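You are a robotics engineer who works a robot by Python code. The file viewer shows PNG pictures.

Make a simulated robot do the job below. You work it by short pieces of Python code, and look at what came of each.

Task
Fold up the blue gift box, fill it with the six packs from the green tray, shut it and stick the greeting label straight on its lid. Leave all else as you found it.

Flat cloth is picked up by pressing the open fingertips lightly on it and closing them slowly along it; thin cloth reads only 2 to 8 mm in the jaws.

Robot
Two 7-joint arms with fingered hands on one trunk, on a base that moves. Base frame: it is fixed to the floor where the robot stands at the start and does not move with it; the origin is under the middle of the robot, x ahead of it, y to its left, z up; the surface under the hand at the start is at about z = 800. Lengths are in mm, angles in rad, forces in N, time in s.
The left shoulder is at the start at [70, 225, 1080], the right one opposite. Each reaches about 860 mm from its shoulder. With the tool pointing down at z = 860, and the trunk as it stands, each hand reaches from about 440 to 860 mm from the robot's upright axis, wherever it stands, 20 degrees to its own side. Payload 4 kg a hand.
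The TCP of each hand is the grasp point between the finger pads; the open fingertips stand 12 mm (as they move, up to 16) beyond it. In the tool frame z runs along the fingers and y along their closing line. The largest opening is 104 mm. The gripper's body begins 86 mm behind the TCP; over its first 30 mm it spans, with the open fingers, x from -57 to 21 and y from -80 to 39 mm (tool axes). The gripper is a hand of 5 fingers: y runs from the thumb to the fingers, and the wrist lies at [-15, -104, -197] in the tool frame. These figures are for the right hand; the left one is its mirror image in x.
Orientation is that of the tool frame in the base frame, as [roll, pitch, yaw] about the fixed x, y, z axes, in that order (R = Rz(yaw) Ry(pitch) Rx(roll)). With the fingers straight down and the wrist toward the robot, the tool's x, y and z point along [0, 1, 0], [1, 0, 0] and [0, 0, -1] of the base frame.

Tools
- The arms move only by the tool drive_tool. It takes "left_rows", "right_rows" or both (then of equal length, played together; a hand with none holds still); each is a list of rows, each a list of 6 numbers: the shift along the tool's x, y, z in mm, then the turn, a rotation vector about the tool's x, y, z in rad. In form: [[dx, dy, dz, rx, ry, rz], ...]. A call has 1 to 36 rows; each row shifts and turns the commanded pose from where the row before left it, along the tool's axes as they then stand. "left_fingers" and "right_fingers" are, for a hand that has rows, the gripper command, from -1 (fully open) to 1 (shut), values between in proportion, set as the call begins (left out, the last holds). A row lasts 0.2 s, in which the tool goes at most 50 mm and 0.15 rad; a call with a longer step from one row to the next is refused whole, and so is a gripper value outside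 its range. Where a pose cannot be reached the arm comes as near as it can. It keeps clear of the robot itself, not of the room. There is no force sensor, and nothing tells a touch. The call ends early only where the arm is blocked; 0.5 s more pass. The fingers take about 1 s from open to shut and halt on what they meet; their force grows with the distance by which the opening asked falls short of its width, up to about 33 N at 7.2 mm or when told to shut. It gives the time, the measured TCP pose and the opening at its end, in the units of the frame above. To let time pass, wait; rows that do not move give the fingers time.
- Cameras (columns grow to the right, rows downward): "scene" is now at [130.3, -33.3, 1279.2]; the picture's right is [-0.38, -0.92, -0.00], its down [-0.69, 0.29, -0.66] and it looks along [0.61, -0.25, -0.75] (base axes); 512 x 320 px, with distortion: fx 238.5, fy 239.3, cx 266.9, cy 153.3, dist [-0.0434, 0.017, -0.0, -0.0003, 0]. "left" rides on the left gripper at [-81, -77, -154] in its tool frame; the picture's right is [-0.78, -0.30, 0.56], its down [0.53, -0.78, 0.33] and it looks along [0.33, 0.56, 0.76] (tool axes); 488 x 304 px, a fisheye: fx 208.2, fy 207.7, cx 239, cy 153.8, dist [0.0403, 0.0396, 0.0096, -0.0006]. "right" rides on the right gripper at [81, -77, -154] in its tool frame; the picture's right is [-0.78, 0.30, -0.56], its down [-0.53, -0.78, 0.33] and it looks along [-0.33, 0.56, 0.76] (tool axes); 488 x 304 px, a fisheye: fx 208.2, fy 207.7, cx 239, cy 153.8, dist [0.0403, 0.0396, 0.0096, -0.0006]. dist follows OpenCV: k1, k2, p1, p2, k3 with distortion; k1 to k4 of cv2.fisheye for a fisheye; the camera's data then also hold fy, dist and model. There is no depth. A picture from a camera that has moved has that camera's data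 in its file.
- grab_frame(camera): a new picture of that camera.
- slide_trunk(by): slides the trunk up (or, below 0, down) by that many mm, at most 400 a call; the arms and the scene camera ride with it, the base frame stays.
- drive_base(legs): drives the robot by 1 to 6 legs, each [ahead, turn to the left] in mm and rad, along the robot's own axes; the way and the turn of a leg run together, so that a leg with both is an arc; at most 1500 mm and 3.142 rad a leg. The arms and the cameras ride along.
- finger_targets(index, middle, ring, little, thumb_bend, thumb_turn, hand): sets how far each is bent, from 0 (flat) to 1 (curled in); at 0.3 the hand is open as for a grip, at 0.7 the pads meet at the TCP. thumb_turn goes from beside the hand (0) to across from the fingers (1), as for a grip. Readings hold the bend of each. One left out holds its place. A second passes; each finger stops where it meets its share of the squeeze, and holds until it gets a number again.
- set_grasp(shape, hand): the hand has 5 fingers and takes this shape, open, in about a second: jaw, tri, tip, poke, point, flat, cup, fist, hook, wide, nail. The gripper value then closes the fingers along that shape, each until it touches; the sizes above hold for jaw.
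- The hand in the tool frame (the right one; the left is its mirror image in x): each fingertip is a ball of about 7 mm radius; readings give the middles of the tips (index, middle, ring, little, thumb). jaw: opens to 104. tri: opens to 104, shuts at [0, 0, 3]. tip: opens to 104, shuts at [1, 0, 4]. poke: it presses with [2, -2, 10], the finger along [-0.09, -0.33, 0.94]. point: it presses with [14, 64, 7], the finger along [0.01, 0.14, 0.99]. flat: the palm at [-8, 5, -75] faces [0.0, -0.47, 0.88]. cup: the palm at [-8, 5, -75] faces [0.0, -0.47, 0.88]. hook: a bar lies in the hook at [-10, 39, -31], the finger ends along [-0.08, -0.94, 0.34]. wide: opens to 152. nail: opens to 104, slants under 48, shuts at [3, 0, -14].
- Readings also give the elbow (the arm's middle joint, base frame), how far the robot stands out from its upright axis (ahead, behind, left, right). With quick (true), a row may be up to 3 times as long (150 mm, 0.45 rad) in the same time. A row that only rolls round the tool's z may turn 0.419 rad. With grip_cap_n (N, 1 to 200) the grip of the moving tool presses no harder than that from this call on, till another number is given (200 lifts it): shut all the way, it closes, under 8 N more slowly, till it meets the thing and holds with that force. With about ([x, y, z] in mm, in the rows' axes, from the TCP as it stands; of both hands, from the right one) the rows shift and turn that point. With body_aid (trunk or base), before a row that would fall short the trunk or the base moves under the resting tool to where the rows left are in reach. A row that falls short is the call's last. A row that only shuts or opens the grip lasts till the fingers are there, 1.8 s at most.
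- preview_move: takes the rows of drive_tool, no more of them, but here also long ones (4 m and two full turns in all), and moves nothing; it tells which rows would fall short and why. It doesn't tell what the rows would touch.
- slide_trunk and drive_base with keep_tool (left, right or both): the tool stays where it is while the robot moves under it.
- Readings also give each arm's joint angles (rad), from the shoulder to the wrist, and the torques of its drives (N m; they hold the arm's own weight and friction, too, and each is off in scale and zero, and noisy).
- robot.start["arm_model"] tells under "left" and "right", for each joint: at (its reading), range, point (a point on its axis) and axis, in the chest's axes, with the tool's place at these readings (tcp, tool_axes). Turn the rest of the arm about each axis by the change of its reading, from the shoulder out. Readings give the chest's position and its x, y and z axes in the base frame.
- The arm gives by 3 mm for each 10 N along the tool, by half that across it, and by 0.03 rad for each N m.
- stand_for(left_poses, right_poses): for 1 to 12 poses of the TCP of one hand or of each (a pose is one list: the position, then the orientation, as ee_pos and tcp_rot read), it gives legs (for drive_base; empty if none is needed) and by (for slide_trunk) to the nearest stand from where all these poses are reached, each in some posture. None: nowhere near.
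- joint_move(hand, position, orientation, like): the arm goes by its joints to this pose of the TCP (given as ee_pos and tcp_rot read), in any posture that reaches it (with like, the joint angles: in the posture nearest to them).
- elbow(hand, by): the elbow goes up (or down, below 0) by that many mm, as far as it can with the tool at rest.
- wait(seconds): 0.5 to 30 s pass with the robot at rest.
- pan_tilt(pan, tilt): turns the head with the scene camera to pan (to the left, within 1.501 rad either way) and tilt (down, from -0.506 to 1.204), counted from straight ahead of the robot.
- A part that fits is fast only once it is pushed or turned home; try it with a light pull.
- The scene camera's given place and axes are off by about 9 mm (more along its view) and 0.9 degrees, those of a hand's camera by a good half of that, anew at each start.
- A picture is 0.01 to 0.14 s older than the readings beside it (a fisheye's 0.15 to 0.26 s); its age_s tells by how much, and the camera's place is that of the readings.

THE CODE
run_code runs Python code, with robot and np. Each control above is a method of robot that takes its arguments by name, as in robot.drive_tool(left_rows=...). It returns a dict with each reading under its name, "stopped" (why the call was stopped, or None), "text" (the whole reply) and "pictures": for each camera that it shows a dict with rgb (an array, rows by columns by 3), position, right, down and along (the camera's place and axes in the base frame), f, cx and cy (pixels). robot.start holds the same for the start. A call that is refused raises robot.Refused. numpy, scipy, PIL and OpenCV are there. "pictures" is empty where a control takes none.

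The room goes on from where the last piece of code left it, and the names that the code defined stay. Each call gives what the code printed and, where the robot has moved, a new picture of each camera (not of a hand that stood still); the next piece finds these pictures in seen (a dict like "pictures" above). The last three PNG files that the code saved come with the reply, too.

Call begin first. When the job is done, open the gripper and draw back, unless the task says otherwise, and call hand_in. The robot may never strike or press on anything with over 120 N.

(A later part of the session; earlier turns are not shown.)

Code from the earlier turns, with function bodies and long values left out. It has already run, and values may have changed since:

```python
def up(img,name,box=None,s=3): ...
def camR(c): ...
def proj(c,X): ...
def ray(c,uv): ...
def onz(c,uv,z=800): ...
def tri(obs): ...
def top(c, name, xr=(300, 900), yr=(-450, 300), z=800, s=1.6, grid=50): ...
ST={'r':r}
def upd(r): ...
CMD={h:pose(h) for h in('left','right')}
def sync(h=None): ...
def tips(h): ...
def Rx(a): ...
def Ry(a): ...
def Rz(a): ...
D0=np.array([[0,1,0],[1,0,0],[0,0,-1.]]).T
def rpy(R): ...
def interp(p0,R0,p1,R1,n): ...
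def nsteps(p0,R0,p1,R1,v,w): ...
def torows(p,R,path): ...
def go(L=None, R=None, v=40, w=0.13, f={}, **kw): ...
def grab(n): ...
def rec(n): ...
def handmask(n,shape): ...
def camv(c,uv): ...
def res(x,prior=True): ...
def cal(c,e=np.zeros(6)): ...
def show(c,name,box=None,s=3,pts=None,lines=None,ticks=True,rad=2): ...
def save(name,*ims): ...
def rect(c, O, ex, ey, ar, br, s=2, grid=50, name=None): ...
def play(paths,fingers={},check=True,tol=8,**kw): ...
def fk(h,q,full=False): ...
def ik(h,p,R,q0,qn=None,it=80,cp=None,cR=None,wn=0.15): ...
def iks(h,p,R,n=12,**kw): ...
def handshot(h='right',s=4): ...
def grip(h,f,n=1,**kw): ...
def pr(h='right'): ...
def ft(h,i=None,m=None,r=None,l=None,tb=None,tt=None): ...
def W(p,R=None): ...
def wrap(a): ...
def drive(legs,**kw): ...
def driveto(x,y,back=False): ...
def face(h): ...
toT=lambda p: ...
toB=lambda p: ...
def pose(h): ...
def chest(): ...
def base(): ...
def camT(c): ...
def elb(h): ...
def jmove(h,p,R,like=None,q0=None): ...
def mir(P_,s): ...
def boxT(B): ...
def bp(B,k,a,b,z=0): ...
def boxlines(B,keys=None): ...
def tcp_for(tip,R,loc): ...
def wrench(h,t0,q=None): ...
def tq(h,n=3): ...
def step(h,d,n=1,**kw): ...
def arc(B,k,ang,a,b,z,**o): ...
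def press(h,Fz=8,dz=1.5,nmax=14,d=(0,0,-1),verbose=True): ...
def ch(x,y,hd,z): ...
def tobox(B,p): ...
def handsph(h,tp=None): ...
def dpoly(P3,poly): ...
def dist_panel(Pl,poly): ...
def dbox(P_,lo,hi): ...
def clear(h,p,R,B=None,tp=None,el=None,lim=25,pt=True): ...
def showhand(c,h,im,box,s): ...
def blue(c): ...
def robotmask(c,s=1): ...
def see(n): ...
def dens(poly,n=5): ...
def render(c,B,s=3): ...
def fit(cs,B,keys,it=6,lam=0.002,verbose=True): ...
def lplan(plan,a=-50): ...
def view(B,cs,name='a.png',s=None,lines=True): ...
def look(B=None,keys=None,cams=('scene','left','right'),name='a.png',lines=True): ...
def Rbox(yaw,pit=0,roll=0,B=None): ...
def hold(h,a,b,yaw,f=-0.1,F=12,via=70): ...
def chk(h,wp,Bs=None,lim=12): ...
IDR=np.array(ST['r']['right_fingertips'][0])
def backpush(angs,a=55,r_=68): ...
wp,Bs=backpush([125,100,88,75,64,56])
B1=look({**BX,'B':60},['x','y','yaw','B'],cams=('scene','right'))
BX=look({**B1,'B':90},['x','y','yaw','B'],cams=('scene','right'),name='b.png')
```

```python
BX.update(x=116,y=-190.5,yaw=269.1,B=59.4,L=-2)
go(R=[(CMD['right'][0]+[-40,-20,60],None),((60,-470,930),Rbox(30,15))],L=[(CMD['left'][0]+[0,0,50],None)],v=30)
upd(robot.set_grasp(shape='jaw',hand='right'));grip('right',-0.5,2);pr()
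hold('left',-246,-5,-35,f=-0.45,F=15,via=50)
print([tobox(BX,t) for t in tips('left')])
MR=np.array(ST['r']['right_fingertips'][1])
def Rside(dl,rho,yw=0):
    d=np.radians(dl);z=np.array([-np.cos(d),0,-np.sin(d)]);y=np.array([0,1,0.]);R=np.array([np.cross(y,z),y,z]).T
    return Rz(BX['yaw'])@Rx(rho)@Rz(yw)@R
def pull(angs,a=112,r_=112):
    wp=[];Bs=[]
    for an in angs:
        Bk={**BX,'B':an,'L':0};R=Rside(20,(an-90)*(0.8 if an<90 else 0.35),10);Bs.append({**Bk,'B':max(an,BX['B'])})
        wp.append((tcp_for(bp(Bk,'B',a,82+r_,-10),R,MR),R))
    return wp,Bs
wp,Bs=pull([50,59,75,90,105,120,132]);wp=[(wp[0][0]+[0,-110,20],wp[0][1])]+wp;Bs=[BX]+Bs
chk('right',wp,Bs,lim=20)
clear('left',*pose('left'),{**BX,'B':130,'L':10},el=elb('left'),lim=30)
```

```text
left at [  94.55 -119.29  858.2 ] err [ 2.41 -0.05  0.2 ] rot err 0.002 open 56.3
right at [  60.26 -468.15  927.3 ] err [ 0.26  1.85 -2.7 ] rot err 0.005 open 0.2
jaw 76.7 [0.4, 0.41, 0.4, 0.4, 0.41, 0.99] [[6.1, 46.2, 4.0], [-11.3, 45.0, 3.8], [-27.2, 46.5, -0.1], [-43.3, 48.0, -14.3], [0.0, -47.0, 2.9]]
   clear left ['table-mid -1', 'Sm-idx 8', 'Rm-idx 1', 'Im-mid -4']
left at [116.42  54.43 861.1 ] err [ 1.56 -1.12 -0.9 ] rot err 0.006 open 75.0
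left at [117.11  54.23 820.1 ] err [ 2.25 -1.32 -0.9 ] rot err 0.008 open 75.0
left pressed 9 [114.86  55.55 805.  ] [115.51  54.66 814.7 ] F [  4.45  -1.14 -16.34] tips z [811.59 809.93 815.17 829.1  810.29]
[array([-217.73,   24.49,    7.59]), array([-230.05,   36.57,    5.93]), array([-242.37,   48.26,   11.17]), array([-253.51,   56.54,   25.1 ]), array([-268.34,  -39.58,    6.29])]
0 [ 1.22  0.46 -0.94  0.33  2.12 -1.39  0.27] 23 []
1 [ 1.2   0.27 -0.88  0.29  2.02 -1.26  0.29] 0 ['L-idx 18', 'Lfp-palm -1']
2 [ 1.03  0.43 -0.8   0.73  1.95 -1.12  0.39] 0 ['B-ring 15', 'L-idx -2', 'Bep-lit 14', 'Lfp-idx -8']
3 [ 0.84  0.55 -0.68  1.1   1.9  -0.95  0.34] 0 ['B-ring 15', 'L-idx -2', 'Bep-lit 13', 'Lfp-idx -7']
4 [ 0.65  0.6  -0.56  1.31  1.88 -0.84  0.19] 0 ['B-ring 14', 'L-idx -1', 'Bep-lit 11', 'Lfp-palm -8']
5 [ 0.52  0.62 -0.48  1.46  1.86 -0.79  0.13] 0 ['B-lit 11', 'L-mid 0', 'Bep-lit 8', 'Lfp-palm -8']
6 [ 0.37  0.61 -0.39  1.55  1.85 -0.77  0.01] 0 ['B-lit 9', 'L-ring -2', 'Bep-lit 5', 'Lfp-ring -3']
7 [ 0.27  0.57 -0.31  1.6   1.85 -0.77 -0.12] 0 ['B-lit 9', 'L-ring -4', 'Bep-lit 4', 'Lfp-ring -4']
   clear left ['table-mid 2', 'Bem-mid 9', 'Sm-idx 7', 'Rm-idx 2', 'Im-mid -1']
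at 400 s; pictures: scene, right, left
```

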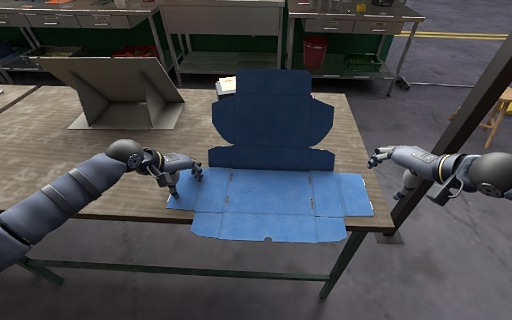

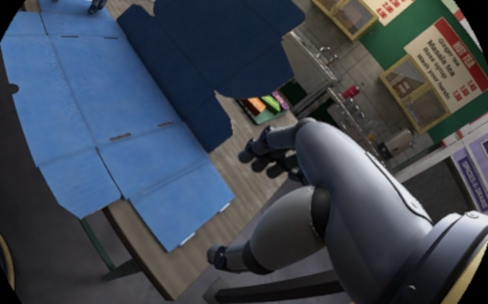

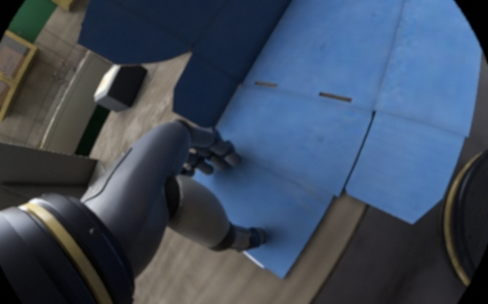

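```python
ft('right',.58,.58,.58,.58,.3,1);upd(robot.wait(seconds=0.5));pr()
MR=np.array(ST['r']['right_fingertips'][1])
def pull(angs,a=118,r_=104):
    wp=[];Bs=[]
    for an in angs:
        Bk={**BX,'B':an,'L':0};R=Rside(12,(an-90)*(0.6 if an<90 else 0.3),0 if an<90 else (an-90)*0.1);Bs.append({**Bk,'B':max(an,BX['B'])})
        wp.append((tcp_for(bp(Bk,'B',a,82+r_,-10),R,MR),R))
    return wp,Bs
wp,Bs=pull([50,59,75,90,105,120,132]);wp=[(wp[0][0]+[0,-95,10],wp[0][1])]+wp;Bs=[BX]+Bs
chk('right',wp,Bs,lim=20)
print([ (w[0]+w[1]@[-15,-104,-197]).round() for w in wp])
```

```text
fingers 69.1 [0.57, 0.57, 0.57, 0.57, 0.33, 0.97] [[6.1, 24.4, 3.8], [-10.9, 24.0, 3.7], [-26.2, 25.5, 1.0], [-42.6, 27.3, -11.9], [0.2, -58.9, 1.8]]
0 [ 1.04  0.53 -0.88  0.57  2.19 -1.04  0.27] 0 []
1 [ 0.97  0.45 -0.86  0.78  2.04 -0.84  0.45] 0 ['L-idx 15', 'Lfp-palm 8']
2 [ 0.87  0.5  -0.77  0.94  1.97 -0.79  0.44] 0 ['B-ring 10', 'L-idx -2', 'Bep-lit 8', 'Lfp-idx -1']
3 [ 0.72  0.55 -0.65  1.17  1.93 -0.7   0.35] 0 ['B-ring 8', 'L-idx -1', 'Bep-lit 5', 'Lfp-idx -0']
4 [ 0.57  0.55 -0.51  1.31  1.92 -0.66  0.2 ] 0 ['B-ring 7', 'L-mid -0', 'Bep-lit 3', 'Lfp-mid -0']
5 [ 0.45  0.54 -0.41  1.4   1.91 -0.69  0.1 ] 0 ['B-ring 5', 'L-mid -0', 'Bep-lit -1', 'Lfp-ring -1']
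6 [ 0.35  0.5  -0.31  1.46  1.92 -0.74 -0.03] 0 ['B-ring 4', 'L-ring -1', 'Bep-lit -6', 'Lfp-ring -3']
7 [ 0.27  0.45 -0.23  1.47  1.92 -0.8  -0.15] 0 ['B-ring 4', 'L-ring -2', 'Bep-lit -6', 'Lfp-ring -5']
[array([ 166., -601.,  974.]), array([ 166., -506.,  964.]), array([ 146., -506.,  965.]), array([ 109., -506.,  959.]), array([  75., -505.,  946.]), array([  50., -508.,  935.]), array([  28., -511.,  918.]), array([  12., -513.,  900.])]
at 402 s; pictures: scene, right
```

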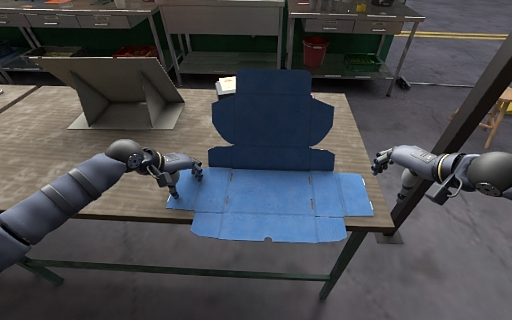

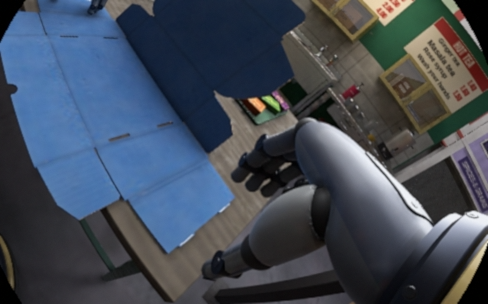

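```python
def pull(angs,a=118,r_=104):
    wp=[]
    for an in angs:
        Bk={**BX,'B':an,'L':0};R=Rside(12,(an-90)*(0.6 if an<90 else 0.45),0)
        wp.append((tcp_for(bp(Bk,'B',a,82+r_,-10),R,MR),R))
    return wp
wp=pull([50,59,75,90,105,118,128]);pre=(wp[0][0]+[0,-95,10],wp[0][1])
ok=go(R=[(pre[0]+[-60,0,30],pre[1]),pre],v=30) and go(R=wp[0],v=15) and go(R=wp[1:],v=8)
B1=look({**BX,'B':120,'L':12},['x','y','yaw','B','L'])
```

```text
right at [ 253.03 -407.78  905.2 ] err [-0.31 -0.76 -2.25] rot err 0.006 open 69.1
right at [ 252.56 -311.16  897.9 ] err [-0.79  0.87  0.45] rot err 0.006 open 69.1
right at [ 114.65 -310.08  895.2 ] err [ 0.97 -0.24 -0.78] rot err 0.009 open 69.1
fit {'x': 113.4, 'y': -191.6, 'yaw': 268.6, 'B': 130.4, 'L': -4.6} sens [18.3 13.4 43.  43.  32.9]
at 413 s; pictures: scene, right, a.png
```

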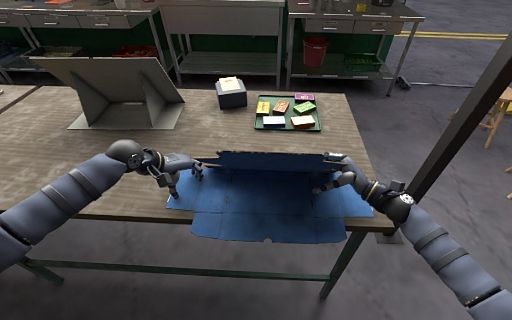

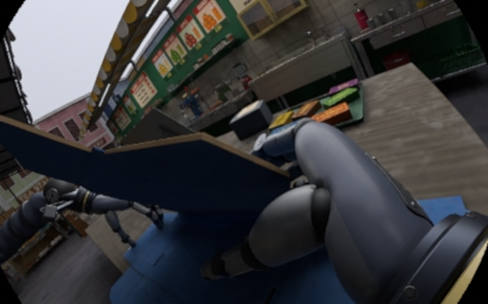

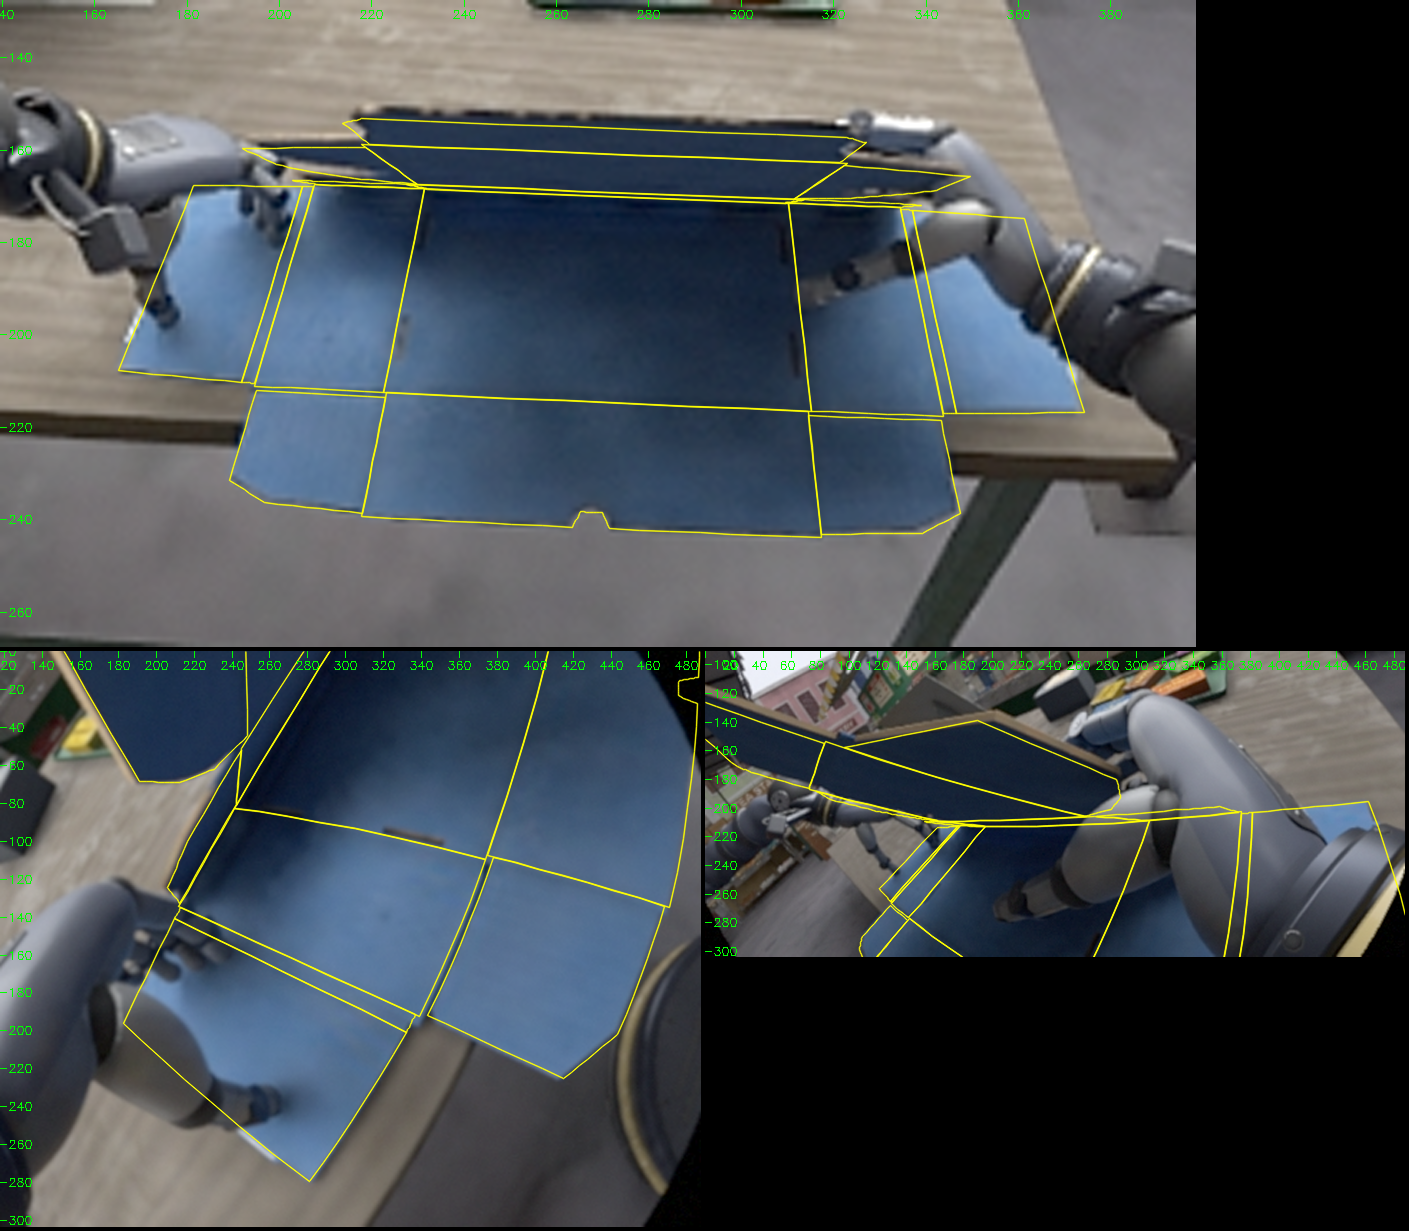

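```python
go(R=pull([118,105,90,72]),v=10)
upd(robot.wait(seconds=1))
BX=look({**B1,'B':85,'L':0},['x','y','yaw','B','L'])
```

```text
right at [ 216.15 -313.09  914.8 ] err [-0.18 -1.65 -0.75] rot err 0.004 open 68.8
fit {'x': 111.0, 'y': -191.4, 'yaw': 267.8, 'B': 87.4, 'L': -3.0} sens [20.5 12.5 42.8 40.6 31.4]
at 417 s; pictures: scene, right, a.png
```

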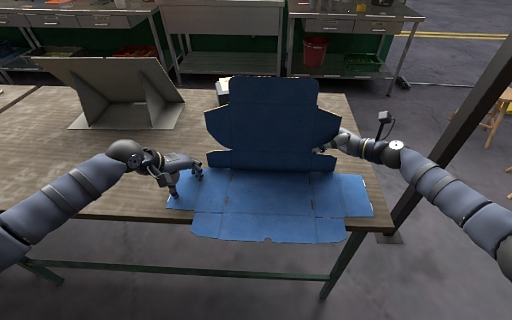

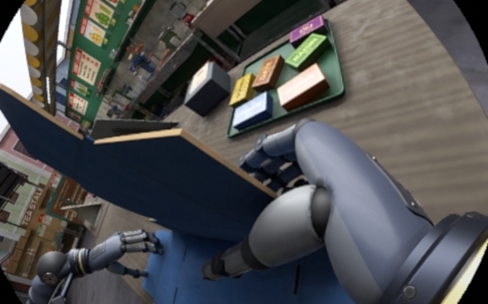

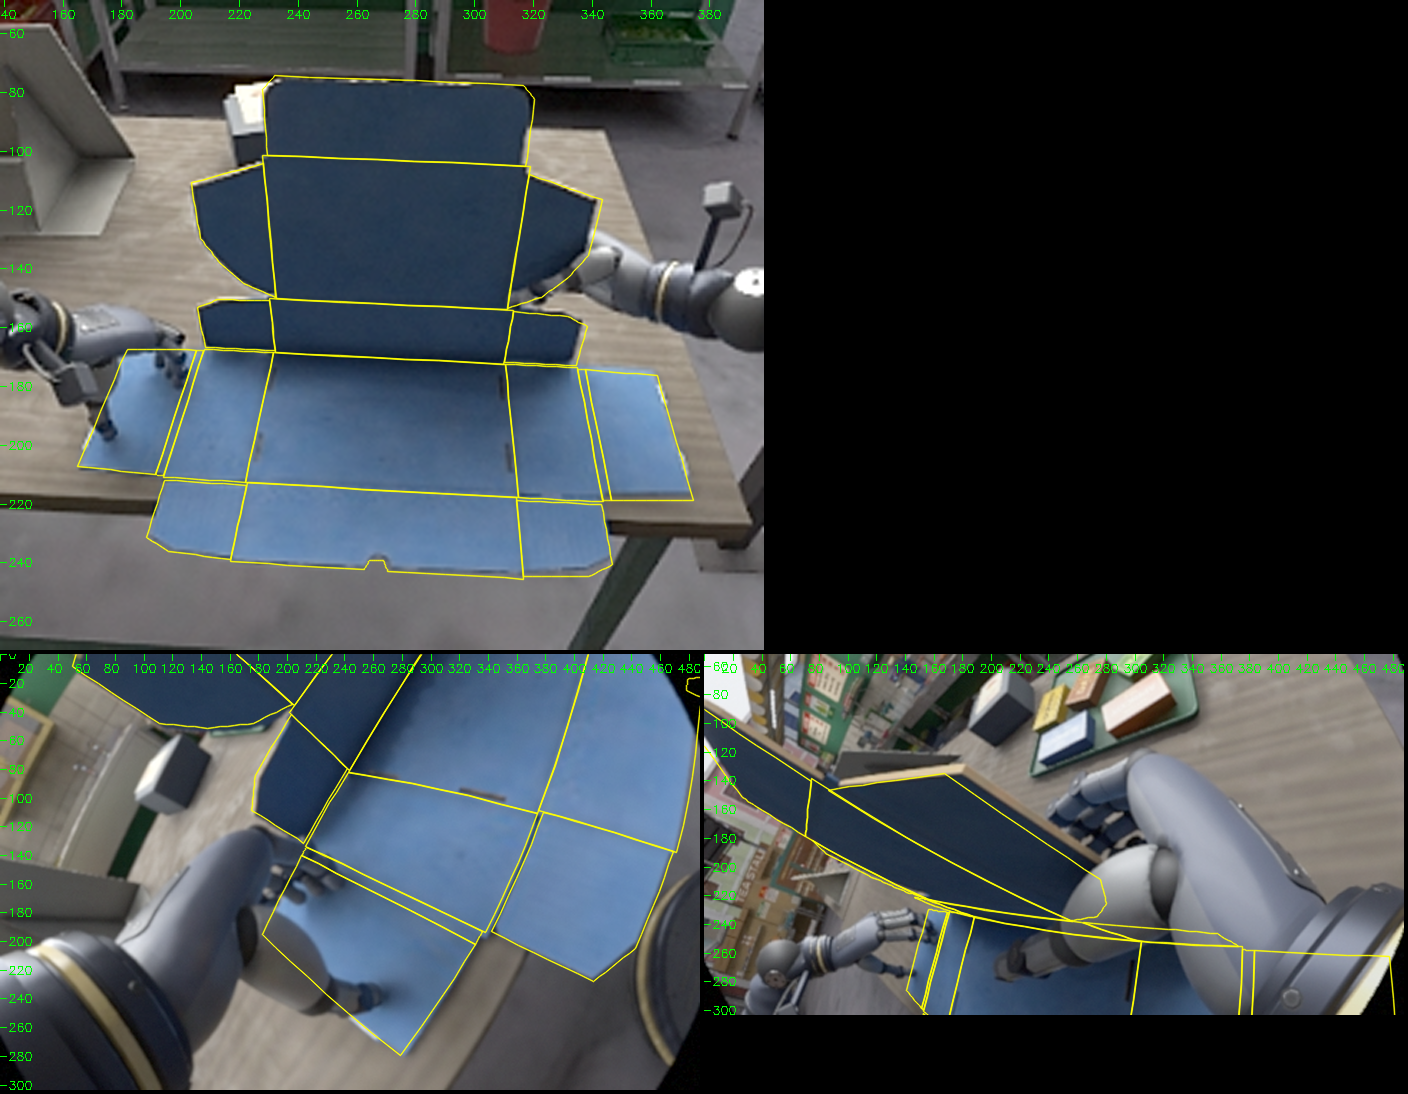

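```python
BX.update(x=113,y=-191,yaw=268.4,B=85,L=0)
p,R=CMD['right']
go(R=[(p+[0,-100,10],R),((170,-500,930),Rbox(80,35))],L=[(CMD['left'][0]+[0,0,50],None)],v=25)
upd(robot.set_grasp(shape='point',hand='right'))
hold('left',-65,-25,-70,via=50);pr('right')
IDR=np.array(ST['r']['right_fingertips'][0])
BX=look(BX,['x','y','yaw','B'])
def earpath(h,k,plan,loc,r_=60,z=38,pit=38):
    s=1 if k[2]=='p' else -1;sb=1 if k[0]=='B' else -1;wp=[];Bs=[]
    for ph_,yw in plan:
        Bk={**BX,k:ph_};R=Rbox(s*yw,pit)
        wp.append((tcp_for(bp(Bk,k,s*(125+r_),sb*(82+z),-10),R,loc),R));Bs.append({**BX,k:max(ph_,BX.get(k,0))})
    return wp,Bs
wp,Bs=earpath('right','Bep',[(-12,112),(0,112),(25,108),(50,98),(75,84),(100,68),(120,56),(135,48)],IDR)
wp=[(wp[0][0]+[0,-50,20],wp[0][1])]+wp;Bs=[BX]+Bs;chk('right',wp,Bs,lim=15)
```

```text
left at [114.97  54.39 853.3 ] err [ 0.1  -1.16 -1.7 ] rot err 0.005 open 77.3
right at [ 172.55 -498.7   927.7 ] err [ 2.55  1.3  -2.3 ] rot err 0.007 open 68.8
   clear left ['table-idx 0', 'base-idx -3', 'Sm-thumb 12']
left at [  91.14 -128.44  861.7 ] err [ 1.32 -3.11 -0.3 ] rot err 0.004 open 57.1
left at [  89.97 -128.39  820.9 ] err [ 0.15 -3.06 -0.1 ] rot err 0.005 open 57.1
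left pressed 7 [  89.82 -125.33  808.  ] [  89.53 -126.32  815.  ] F [  0.12  -0.87 -12.62] tips z [811.62 811.83 815.92 826.91 812.05]
point 95.9 [0.29, 1.0, 1.0, 1.0, 0.98, 0.87] [[13.5, 63.1, -1.4], [-9.7, -6.5, -56.1], [-24.5, -10.3, -62.5], [-36.5, -8.9, -66.7], [17.9, 30.2, -26.4]]
fit {'x': 111.7, 'y': -188.6, 'yaw': 269.2, 'B': 86.1} sens [15.   7.4 32.5 15.6]
0 [ 1.28  0.35 -0.85  0.03  2.02 -2.01 -2.05] 190 []
1 [ 1.25  0.28 -0.8   0.03  1.95 -1.98 -2.08] 178 ['Bep-idx 12']
2 [ 1.24  0.29 -0.76  0.03  1.89 -1.99 -2.09] 166 ['Bep-idx 0']
3 [ 1.21  0.3  -0.7   0.03  1.87 -1.96 -2.1 ] 125 ['Bep-idx 0']
4 [ 1.14  0.3  -0.62  0.03  1.89 -1.83 -2.07] 60 ['Bep-idx 0']
5 [ 2.97 -0.4  -1.06  0.03  1.41 -1.99 -3.  ] 1764 ['Bep-idx -0']
6 [ 2.97 -0.4  -0.79  0.03  1.68 -1.66 -3.  ] 1900 ['Bep-idx 0']
7 [ 2.97 -0.4  -1.09  0.03  1.38 -1.86 -3.  ] 1846 ['Bep-idx -0']
8 [ 2.97 -0.4  -0.75  0.03  1.72 -2.01 -3.  ] 1830 ['Bep-idx 0']
at 431 s; pictures: scene, right, left, a.png
```

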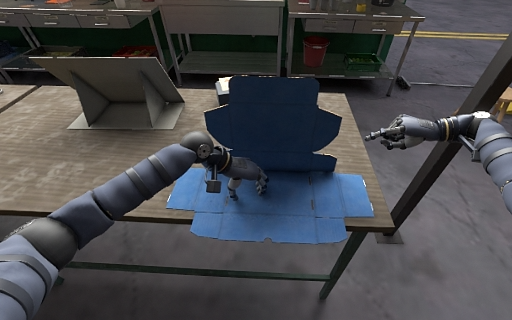

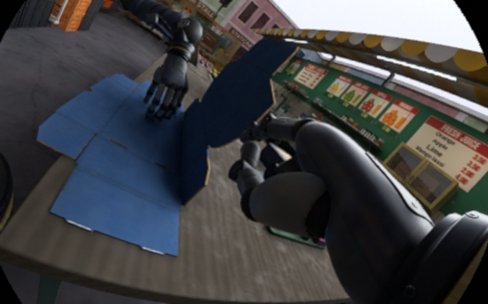

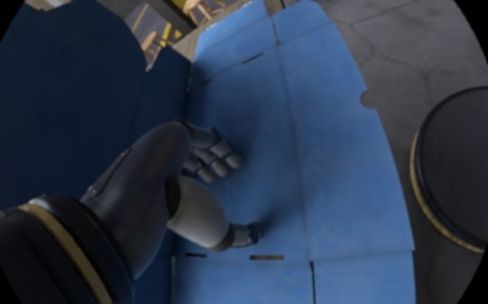

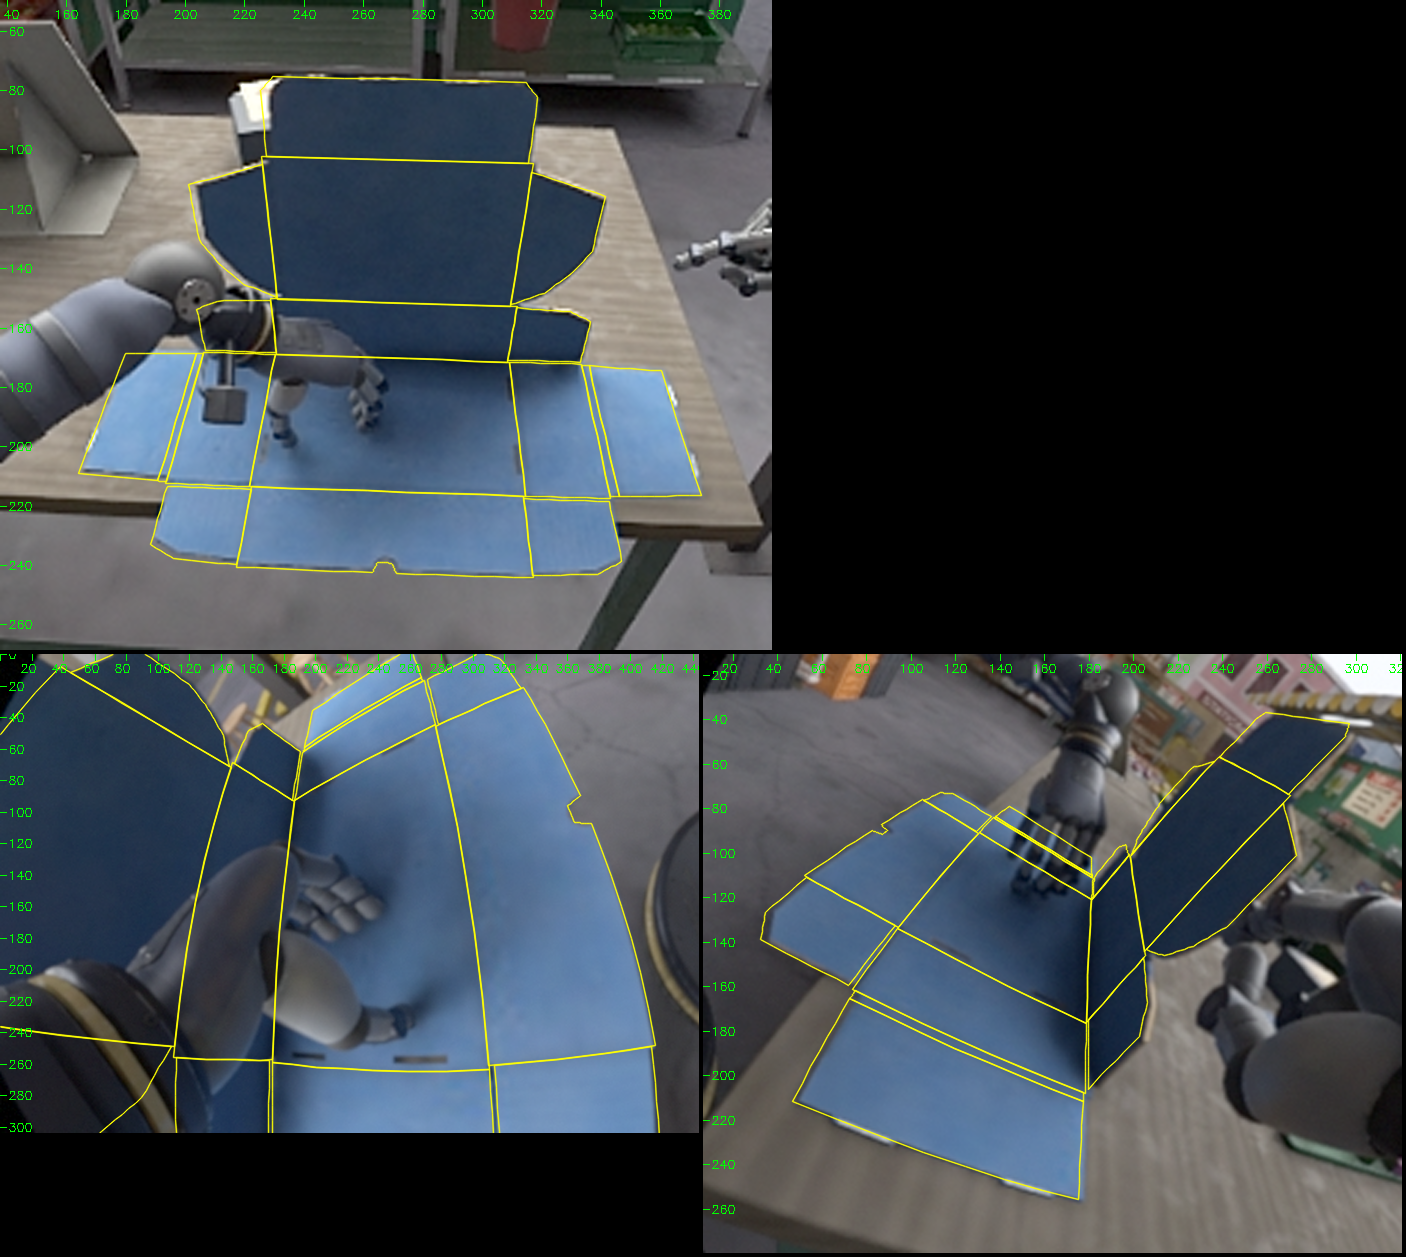

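```python
wp,Bs=earpath('right','Bep',[(-12,72),(0,72),(25,72),(50,72),(75,66),(100,58),(120,50),(135,45)],IDR,r_=64,pit=24)
wp=[(wp[0][0]+[0,-40,20],wp[0][1])]+wp;Bs=[BX]+Bs;chk('right',wp,Bs,lim=15)
```

```text
0 [ 1.18  0.42 -0.81  0.13  2.02 -1.44 -1.82] 1 []
1 [ 1.05  0.44 -0.74  0.39  1.97 -1.32 -1.7 ] 0 ['Bep-idx 6']
2 [ 0.96  0.51 -0.69  0.58  1.93 -1.29 -1.61] 0 ['Bep-idx -6']
3 [ 0.82  0.6  -0.63  0.86  1.91 -1.24 -1.49] 0 ['Bep-idx -0']
4 [ 0.71  0.65 -0.59  1.06  1.88 -1.18 -1.39] 0 ['Bep-idx 0']
5 [ 0.57  0.71 -0.56  1.33  1.8  -1.   -1.19] 0 ['Bep-idx -0']
6 [ 0.47  0.74 -0.57  1.54  1.62 -0.8  -0.92] 0 ['Bep-idx 0']
7 [ 0.41  0.7  -0.56  1.67  1.31 -0.69 -0.59] 0 ['Bep-idx -0']
8 [ 0.38  0.64 -0.54  1.71  1.08 -0.69 -0.38] 0 ['Bep-idx 0']
at 431 s; pictures: none, as the robot has not moved
```

```python
wp,Bs=earpath('right','Bep',[(-14,70),(0,70),(25,72),(50,72),(75,66),(100,58),(118,50),(131,45)],IDR,r_=64,pit=24)
pre=(wp[0][0]+[-4,-36,20],wp[0][1])
ok=go(R=[pre],v=25) and go(R=wp[0],v=12) and go(R=wp[1:4],v=8)
B1=look({**BX,'Bep':50},None,name='b.png')
if ok:
    ok=go(R=wp[4:],v=8);upd(robot.wait(seconds=1))
    B1=look({**BX,'Bep':130},None)
    go(R=wp[::-1][1:5],v=10)
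    B1=look({**BX,'Bep':90},None,name='c.png')
```

```text
right at [ 208.37 -466.64  832.7 ] err [ 1.19  2.3  -0.55] rot err 0.003 open 95.9
right at [ 210.9  -433.44  812.8 ] err [-0.28 -0.5  -0.45] rot err 0.003 open 95.9
right at [ 146.   -421.82  815.9 ] err [ 0.26 -0.47 -1.97] rot err 0.007 open 95.9
right at [ 107.8  -330.27  818.7 ] err [-0.97 -1.23  0.  ] rot err 0.003 open 0.3
right at [ 145.54 -421.02  816.9 ] err [-0.2   0.33 -0.97] rot err 0.003 open 96.0
at 444 s; pictures: scene, right, b.png, a.png, c.png
```

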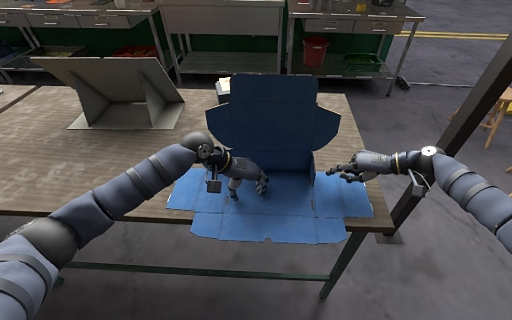

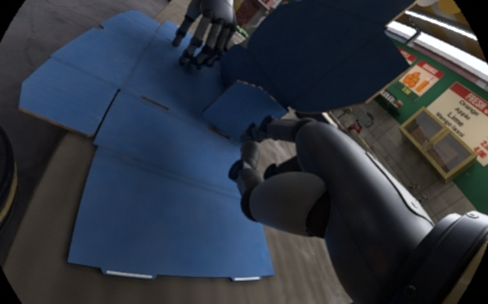

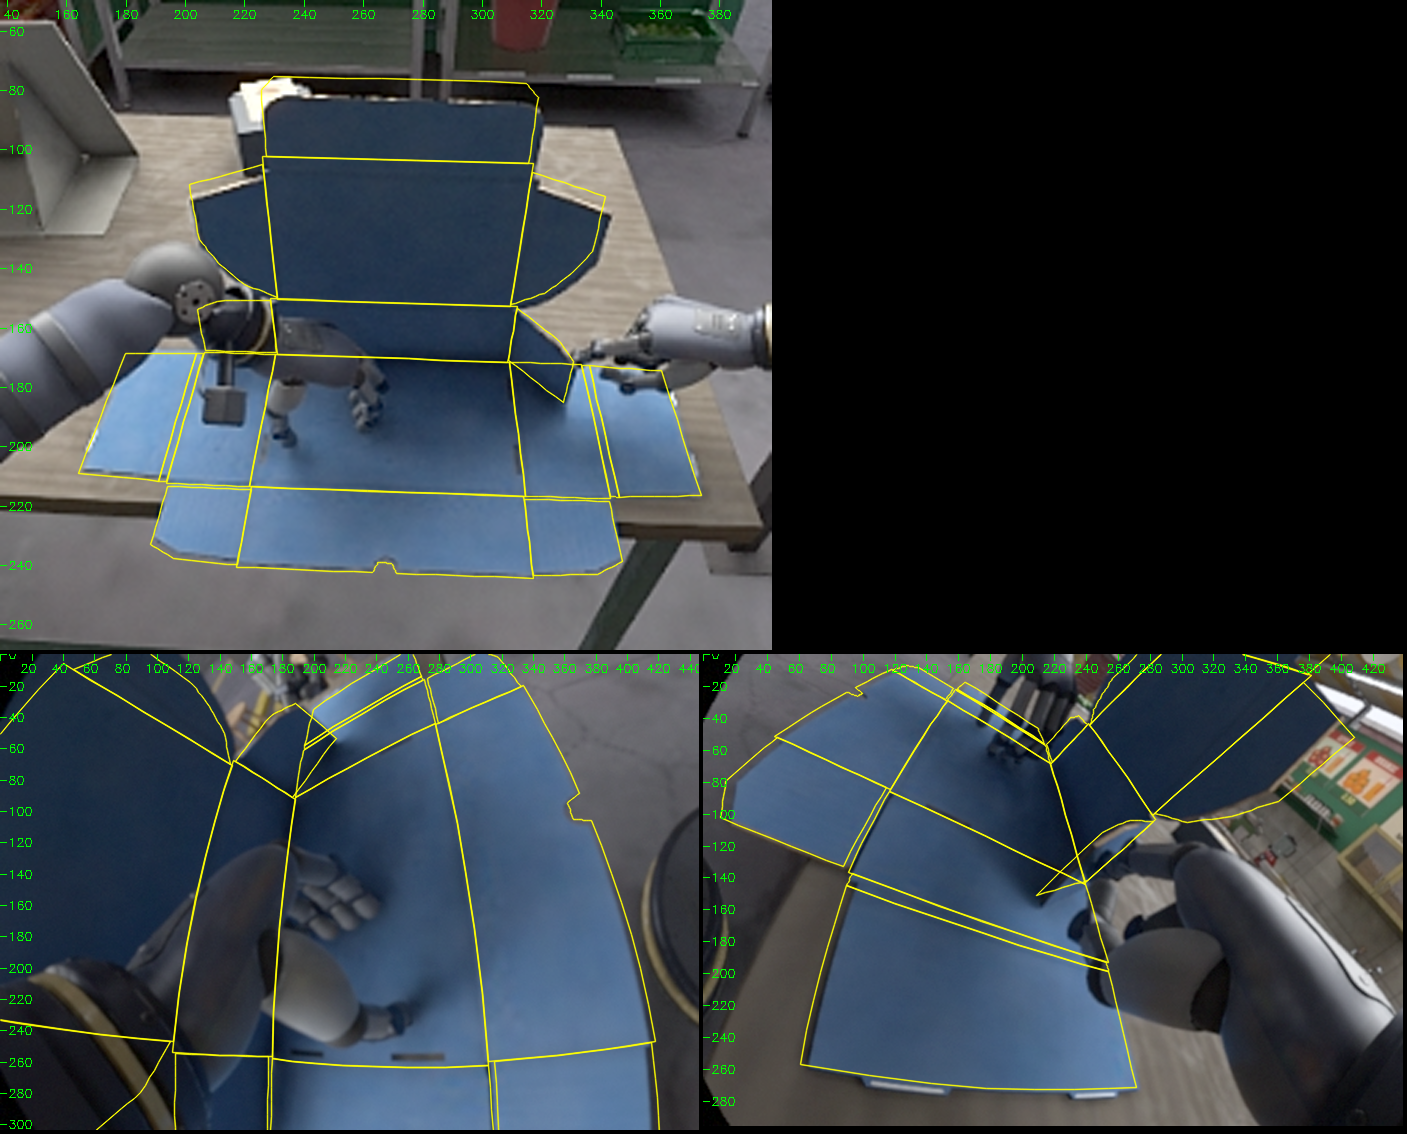

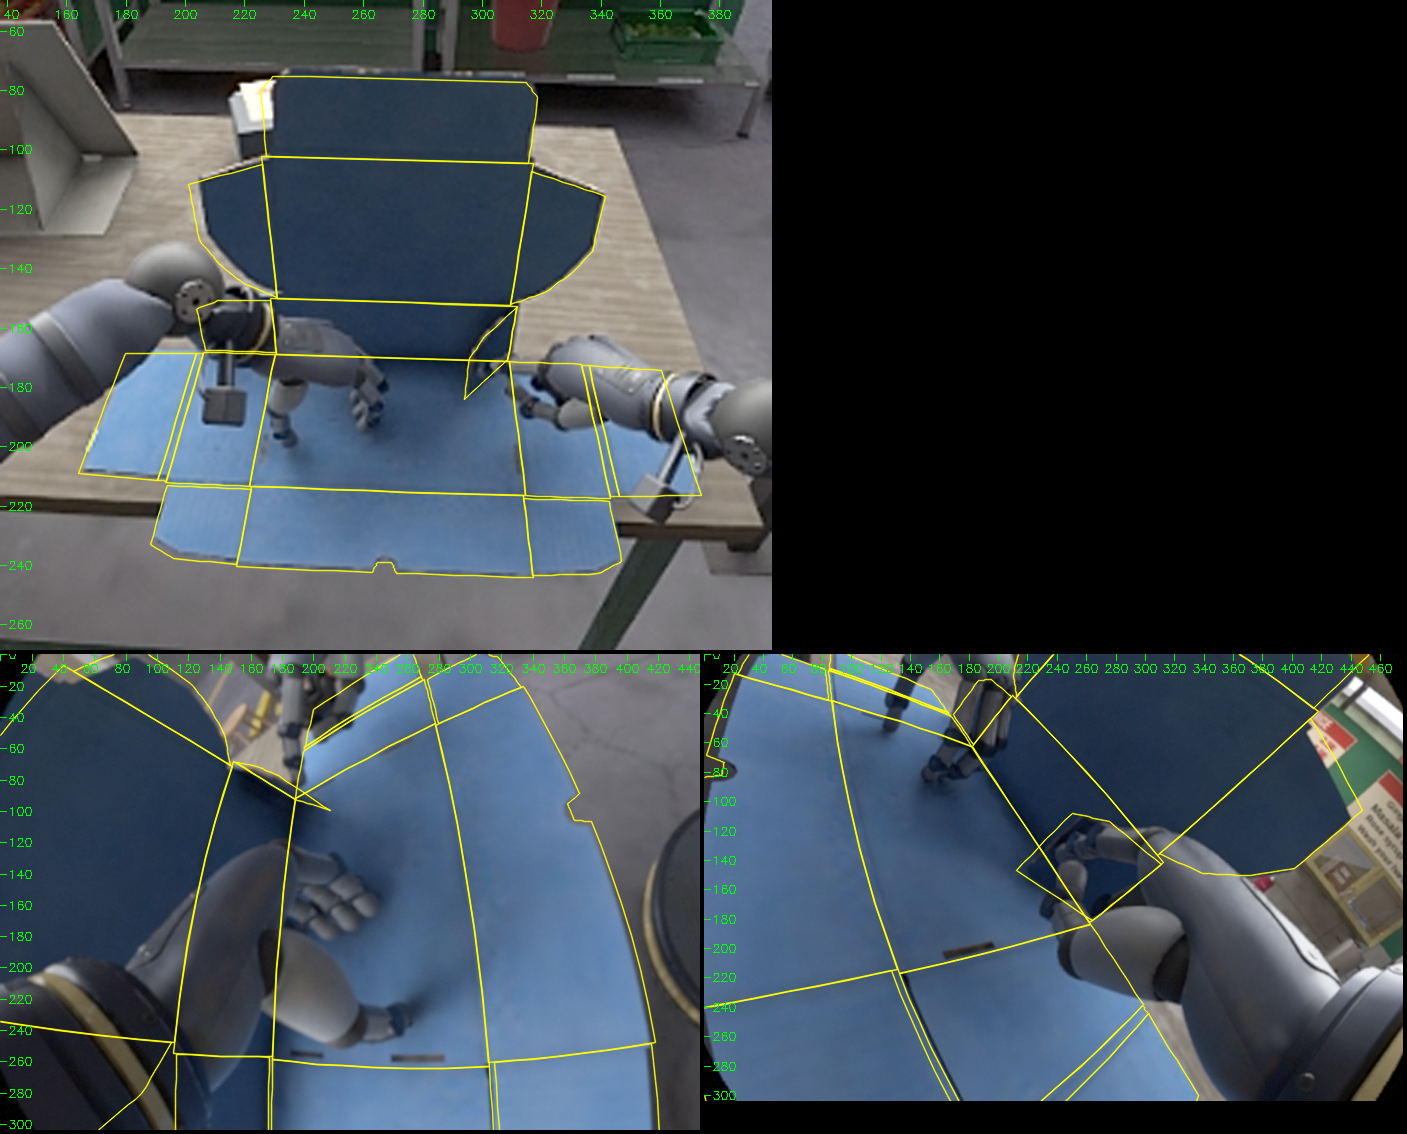

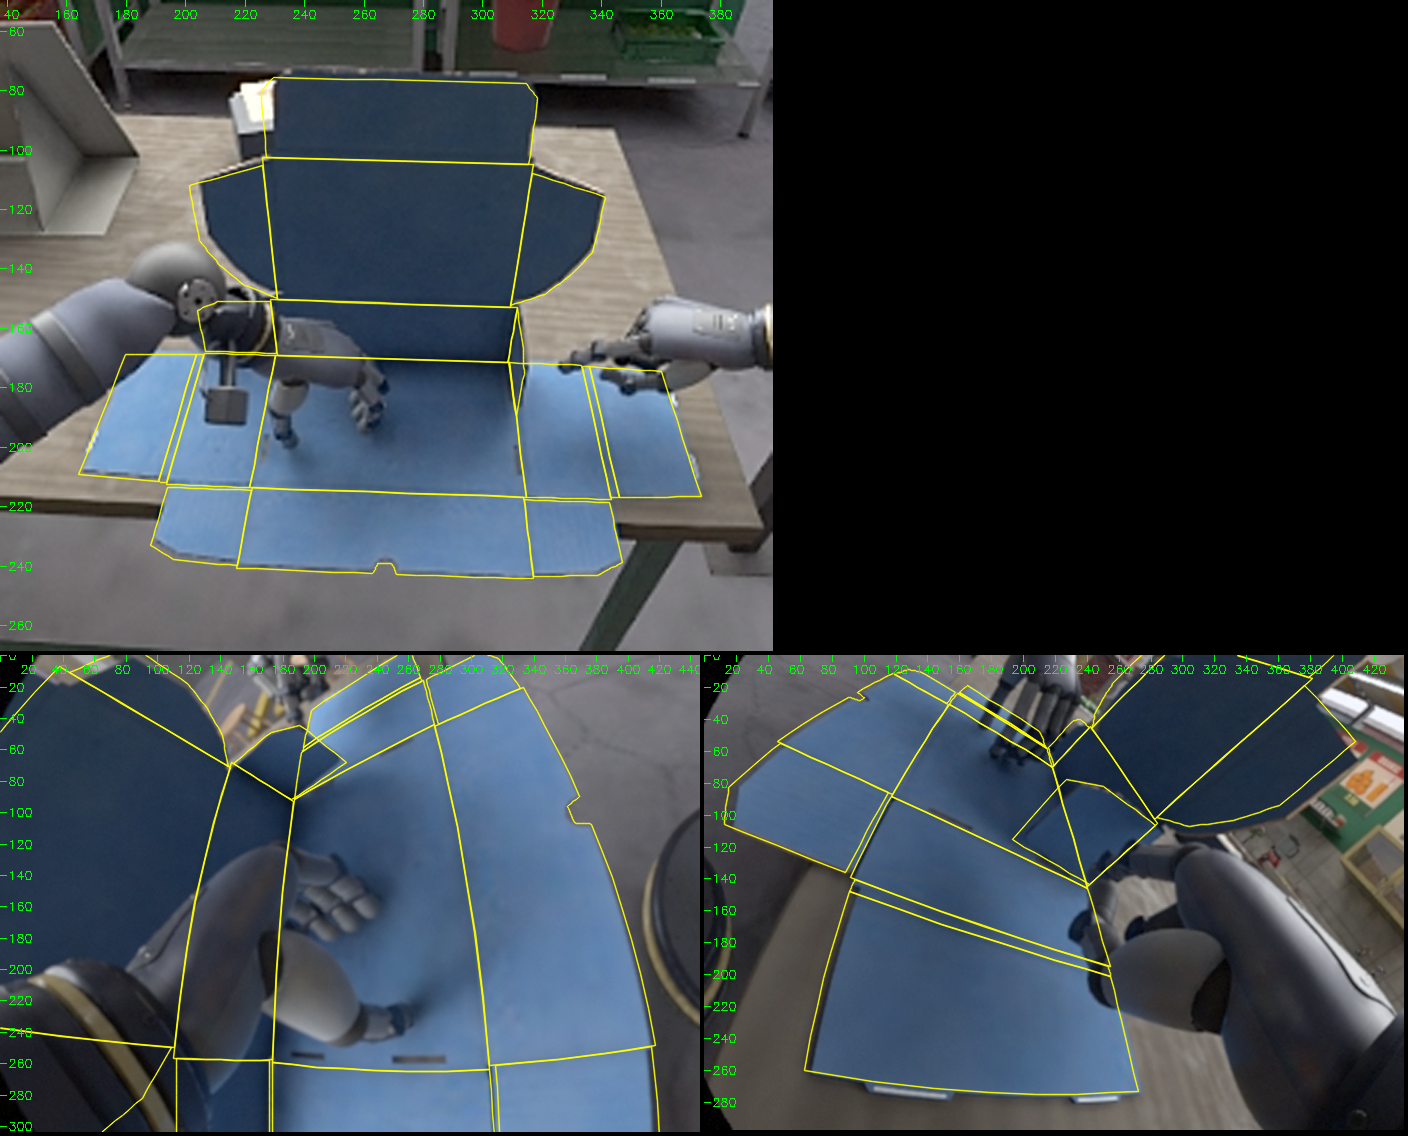

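```python
BX.update(x=113,y=-190,yaw=269,B=83.5,Bep=88)
go(R=[(CMD['right'][0]+[-30,-30,70],None)],L=[(CMD['left'][0]+[-10,0,60],None),((110,110,920),Rbox(-60,20))],v=30)
upd(robot.set_grasp(shape='jaw',hand='right'));upd(robot.set_grasp(shape='point',hand='left'))
go(R=[(bp(BX,'base',120,-45,105),Rbox(60))],f={'right':-0.1})
hold('right',55,-32,62,via=95);pr('left')
IDL=np.array(ST['r']['left_fingertips'][0])
BX=look(BX,['x','y','yaw','B'])
wp,Bs=earpath('left','Bem',[(-14,70),(0,70),(25,72),(50,72),(75,66),(100,58),(118,50),(132,45)],IDL,r_=64,pit=24)
pre=(wp[0][0]+[-4,36,20],wp[0][1]);chk('left',[pre]+wp,[BX]+Bs)
```

```text
left at [110.48 109.18 921.4 ] err [ 0.48 -0.82  1.4 ] rot err 0.003 open 56.0
right at [ 116.98 -449.84  887.4 ] err [ 1.24  1.51 -0.47] rot err 0.003 open 96.0
right at [  66.34 -310.84  907.4 ] err [ 0.43 -1.64 -1.6 ] rot err 0.003 open 56.5
   clear right ['table-mid -0', 'base-mid -4']
right at [  81.68 -242.77  907.1 ] err [1.64 1.66 0.1 ] rot err 0.004 open 57.0
right at [  79.97 -243.31  821.6 ] err [-0.08  1.12  0.6 ] rot err 0.004 open 57.0
right pressed 7 [  80.04 -244.43  808.  ] [  80.55 -242.5   814.6 ] F [  0.8    2.08 -13.84] tips z [810.21 810.73 814.96 827.25 811.15]
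point 96.2 [0.29, 1.0, 1.0, 1.0, 0.99, 0.87] [[-14.2, 62.9, 0.1], [10.1, -7.3, -57.1], [25.3, -8.9, -63.8], [36.6, -9.7, -67.2], [-17.7, 30.5, -27.2]]
fit {'x': 116.5, 'y': -191.3, 'yaw': 269.1, 'B': 84.2} sens [14.7  7.8 28.2 11.2]
0 [ 1.1   0.43 -0.62  0.32  1.84 -1.4  -1.71] 11 []
1 [ 1.09  0.36 -0.59  0.28  1.8  -1.35 -1.73] 9 ['Bem-idx 6']
2 [ 1.02  0.41 -0.56  0.4   1.78 -1.35 -1.67] 0 ['Bem-idx -7']
3 [ 0.89  0.49 -0.53  0.68  1.79 -1.34 -1.56] 0 ['Bem-idx 0']
4 [ 0.77  0.56 -0.51  0.93  1.78 -1.29 -1.44] 0 ['Bem-idx 0']
5 [ 0.61  0.62 -0.47  1.23  1.72 -1.12 -1.23] 0 ['Bem-idx 0']
6 [ 0.49  0.64 -0.47  1.46  1.57 -0.93 -0.97] 0 ['Bem-idx 0']
7 [ 0.42  0.62 -0.47  1.6   1.33 -0.8  -0.7 ] 0 ['Bem-idx -0']
8 [ 0.39  0.57 -0.47  1.66  1.13 -0.77 -0.52] 0 ['Bem-idx 0']
at 459 s; pictures: scene, right, left, a.png
```

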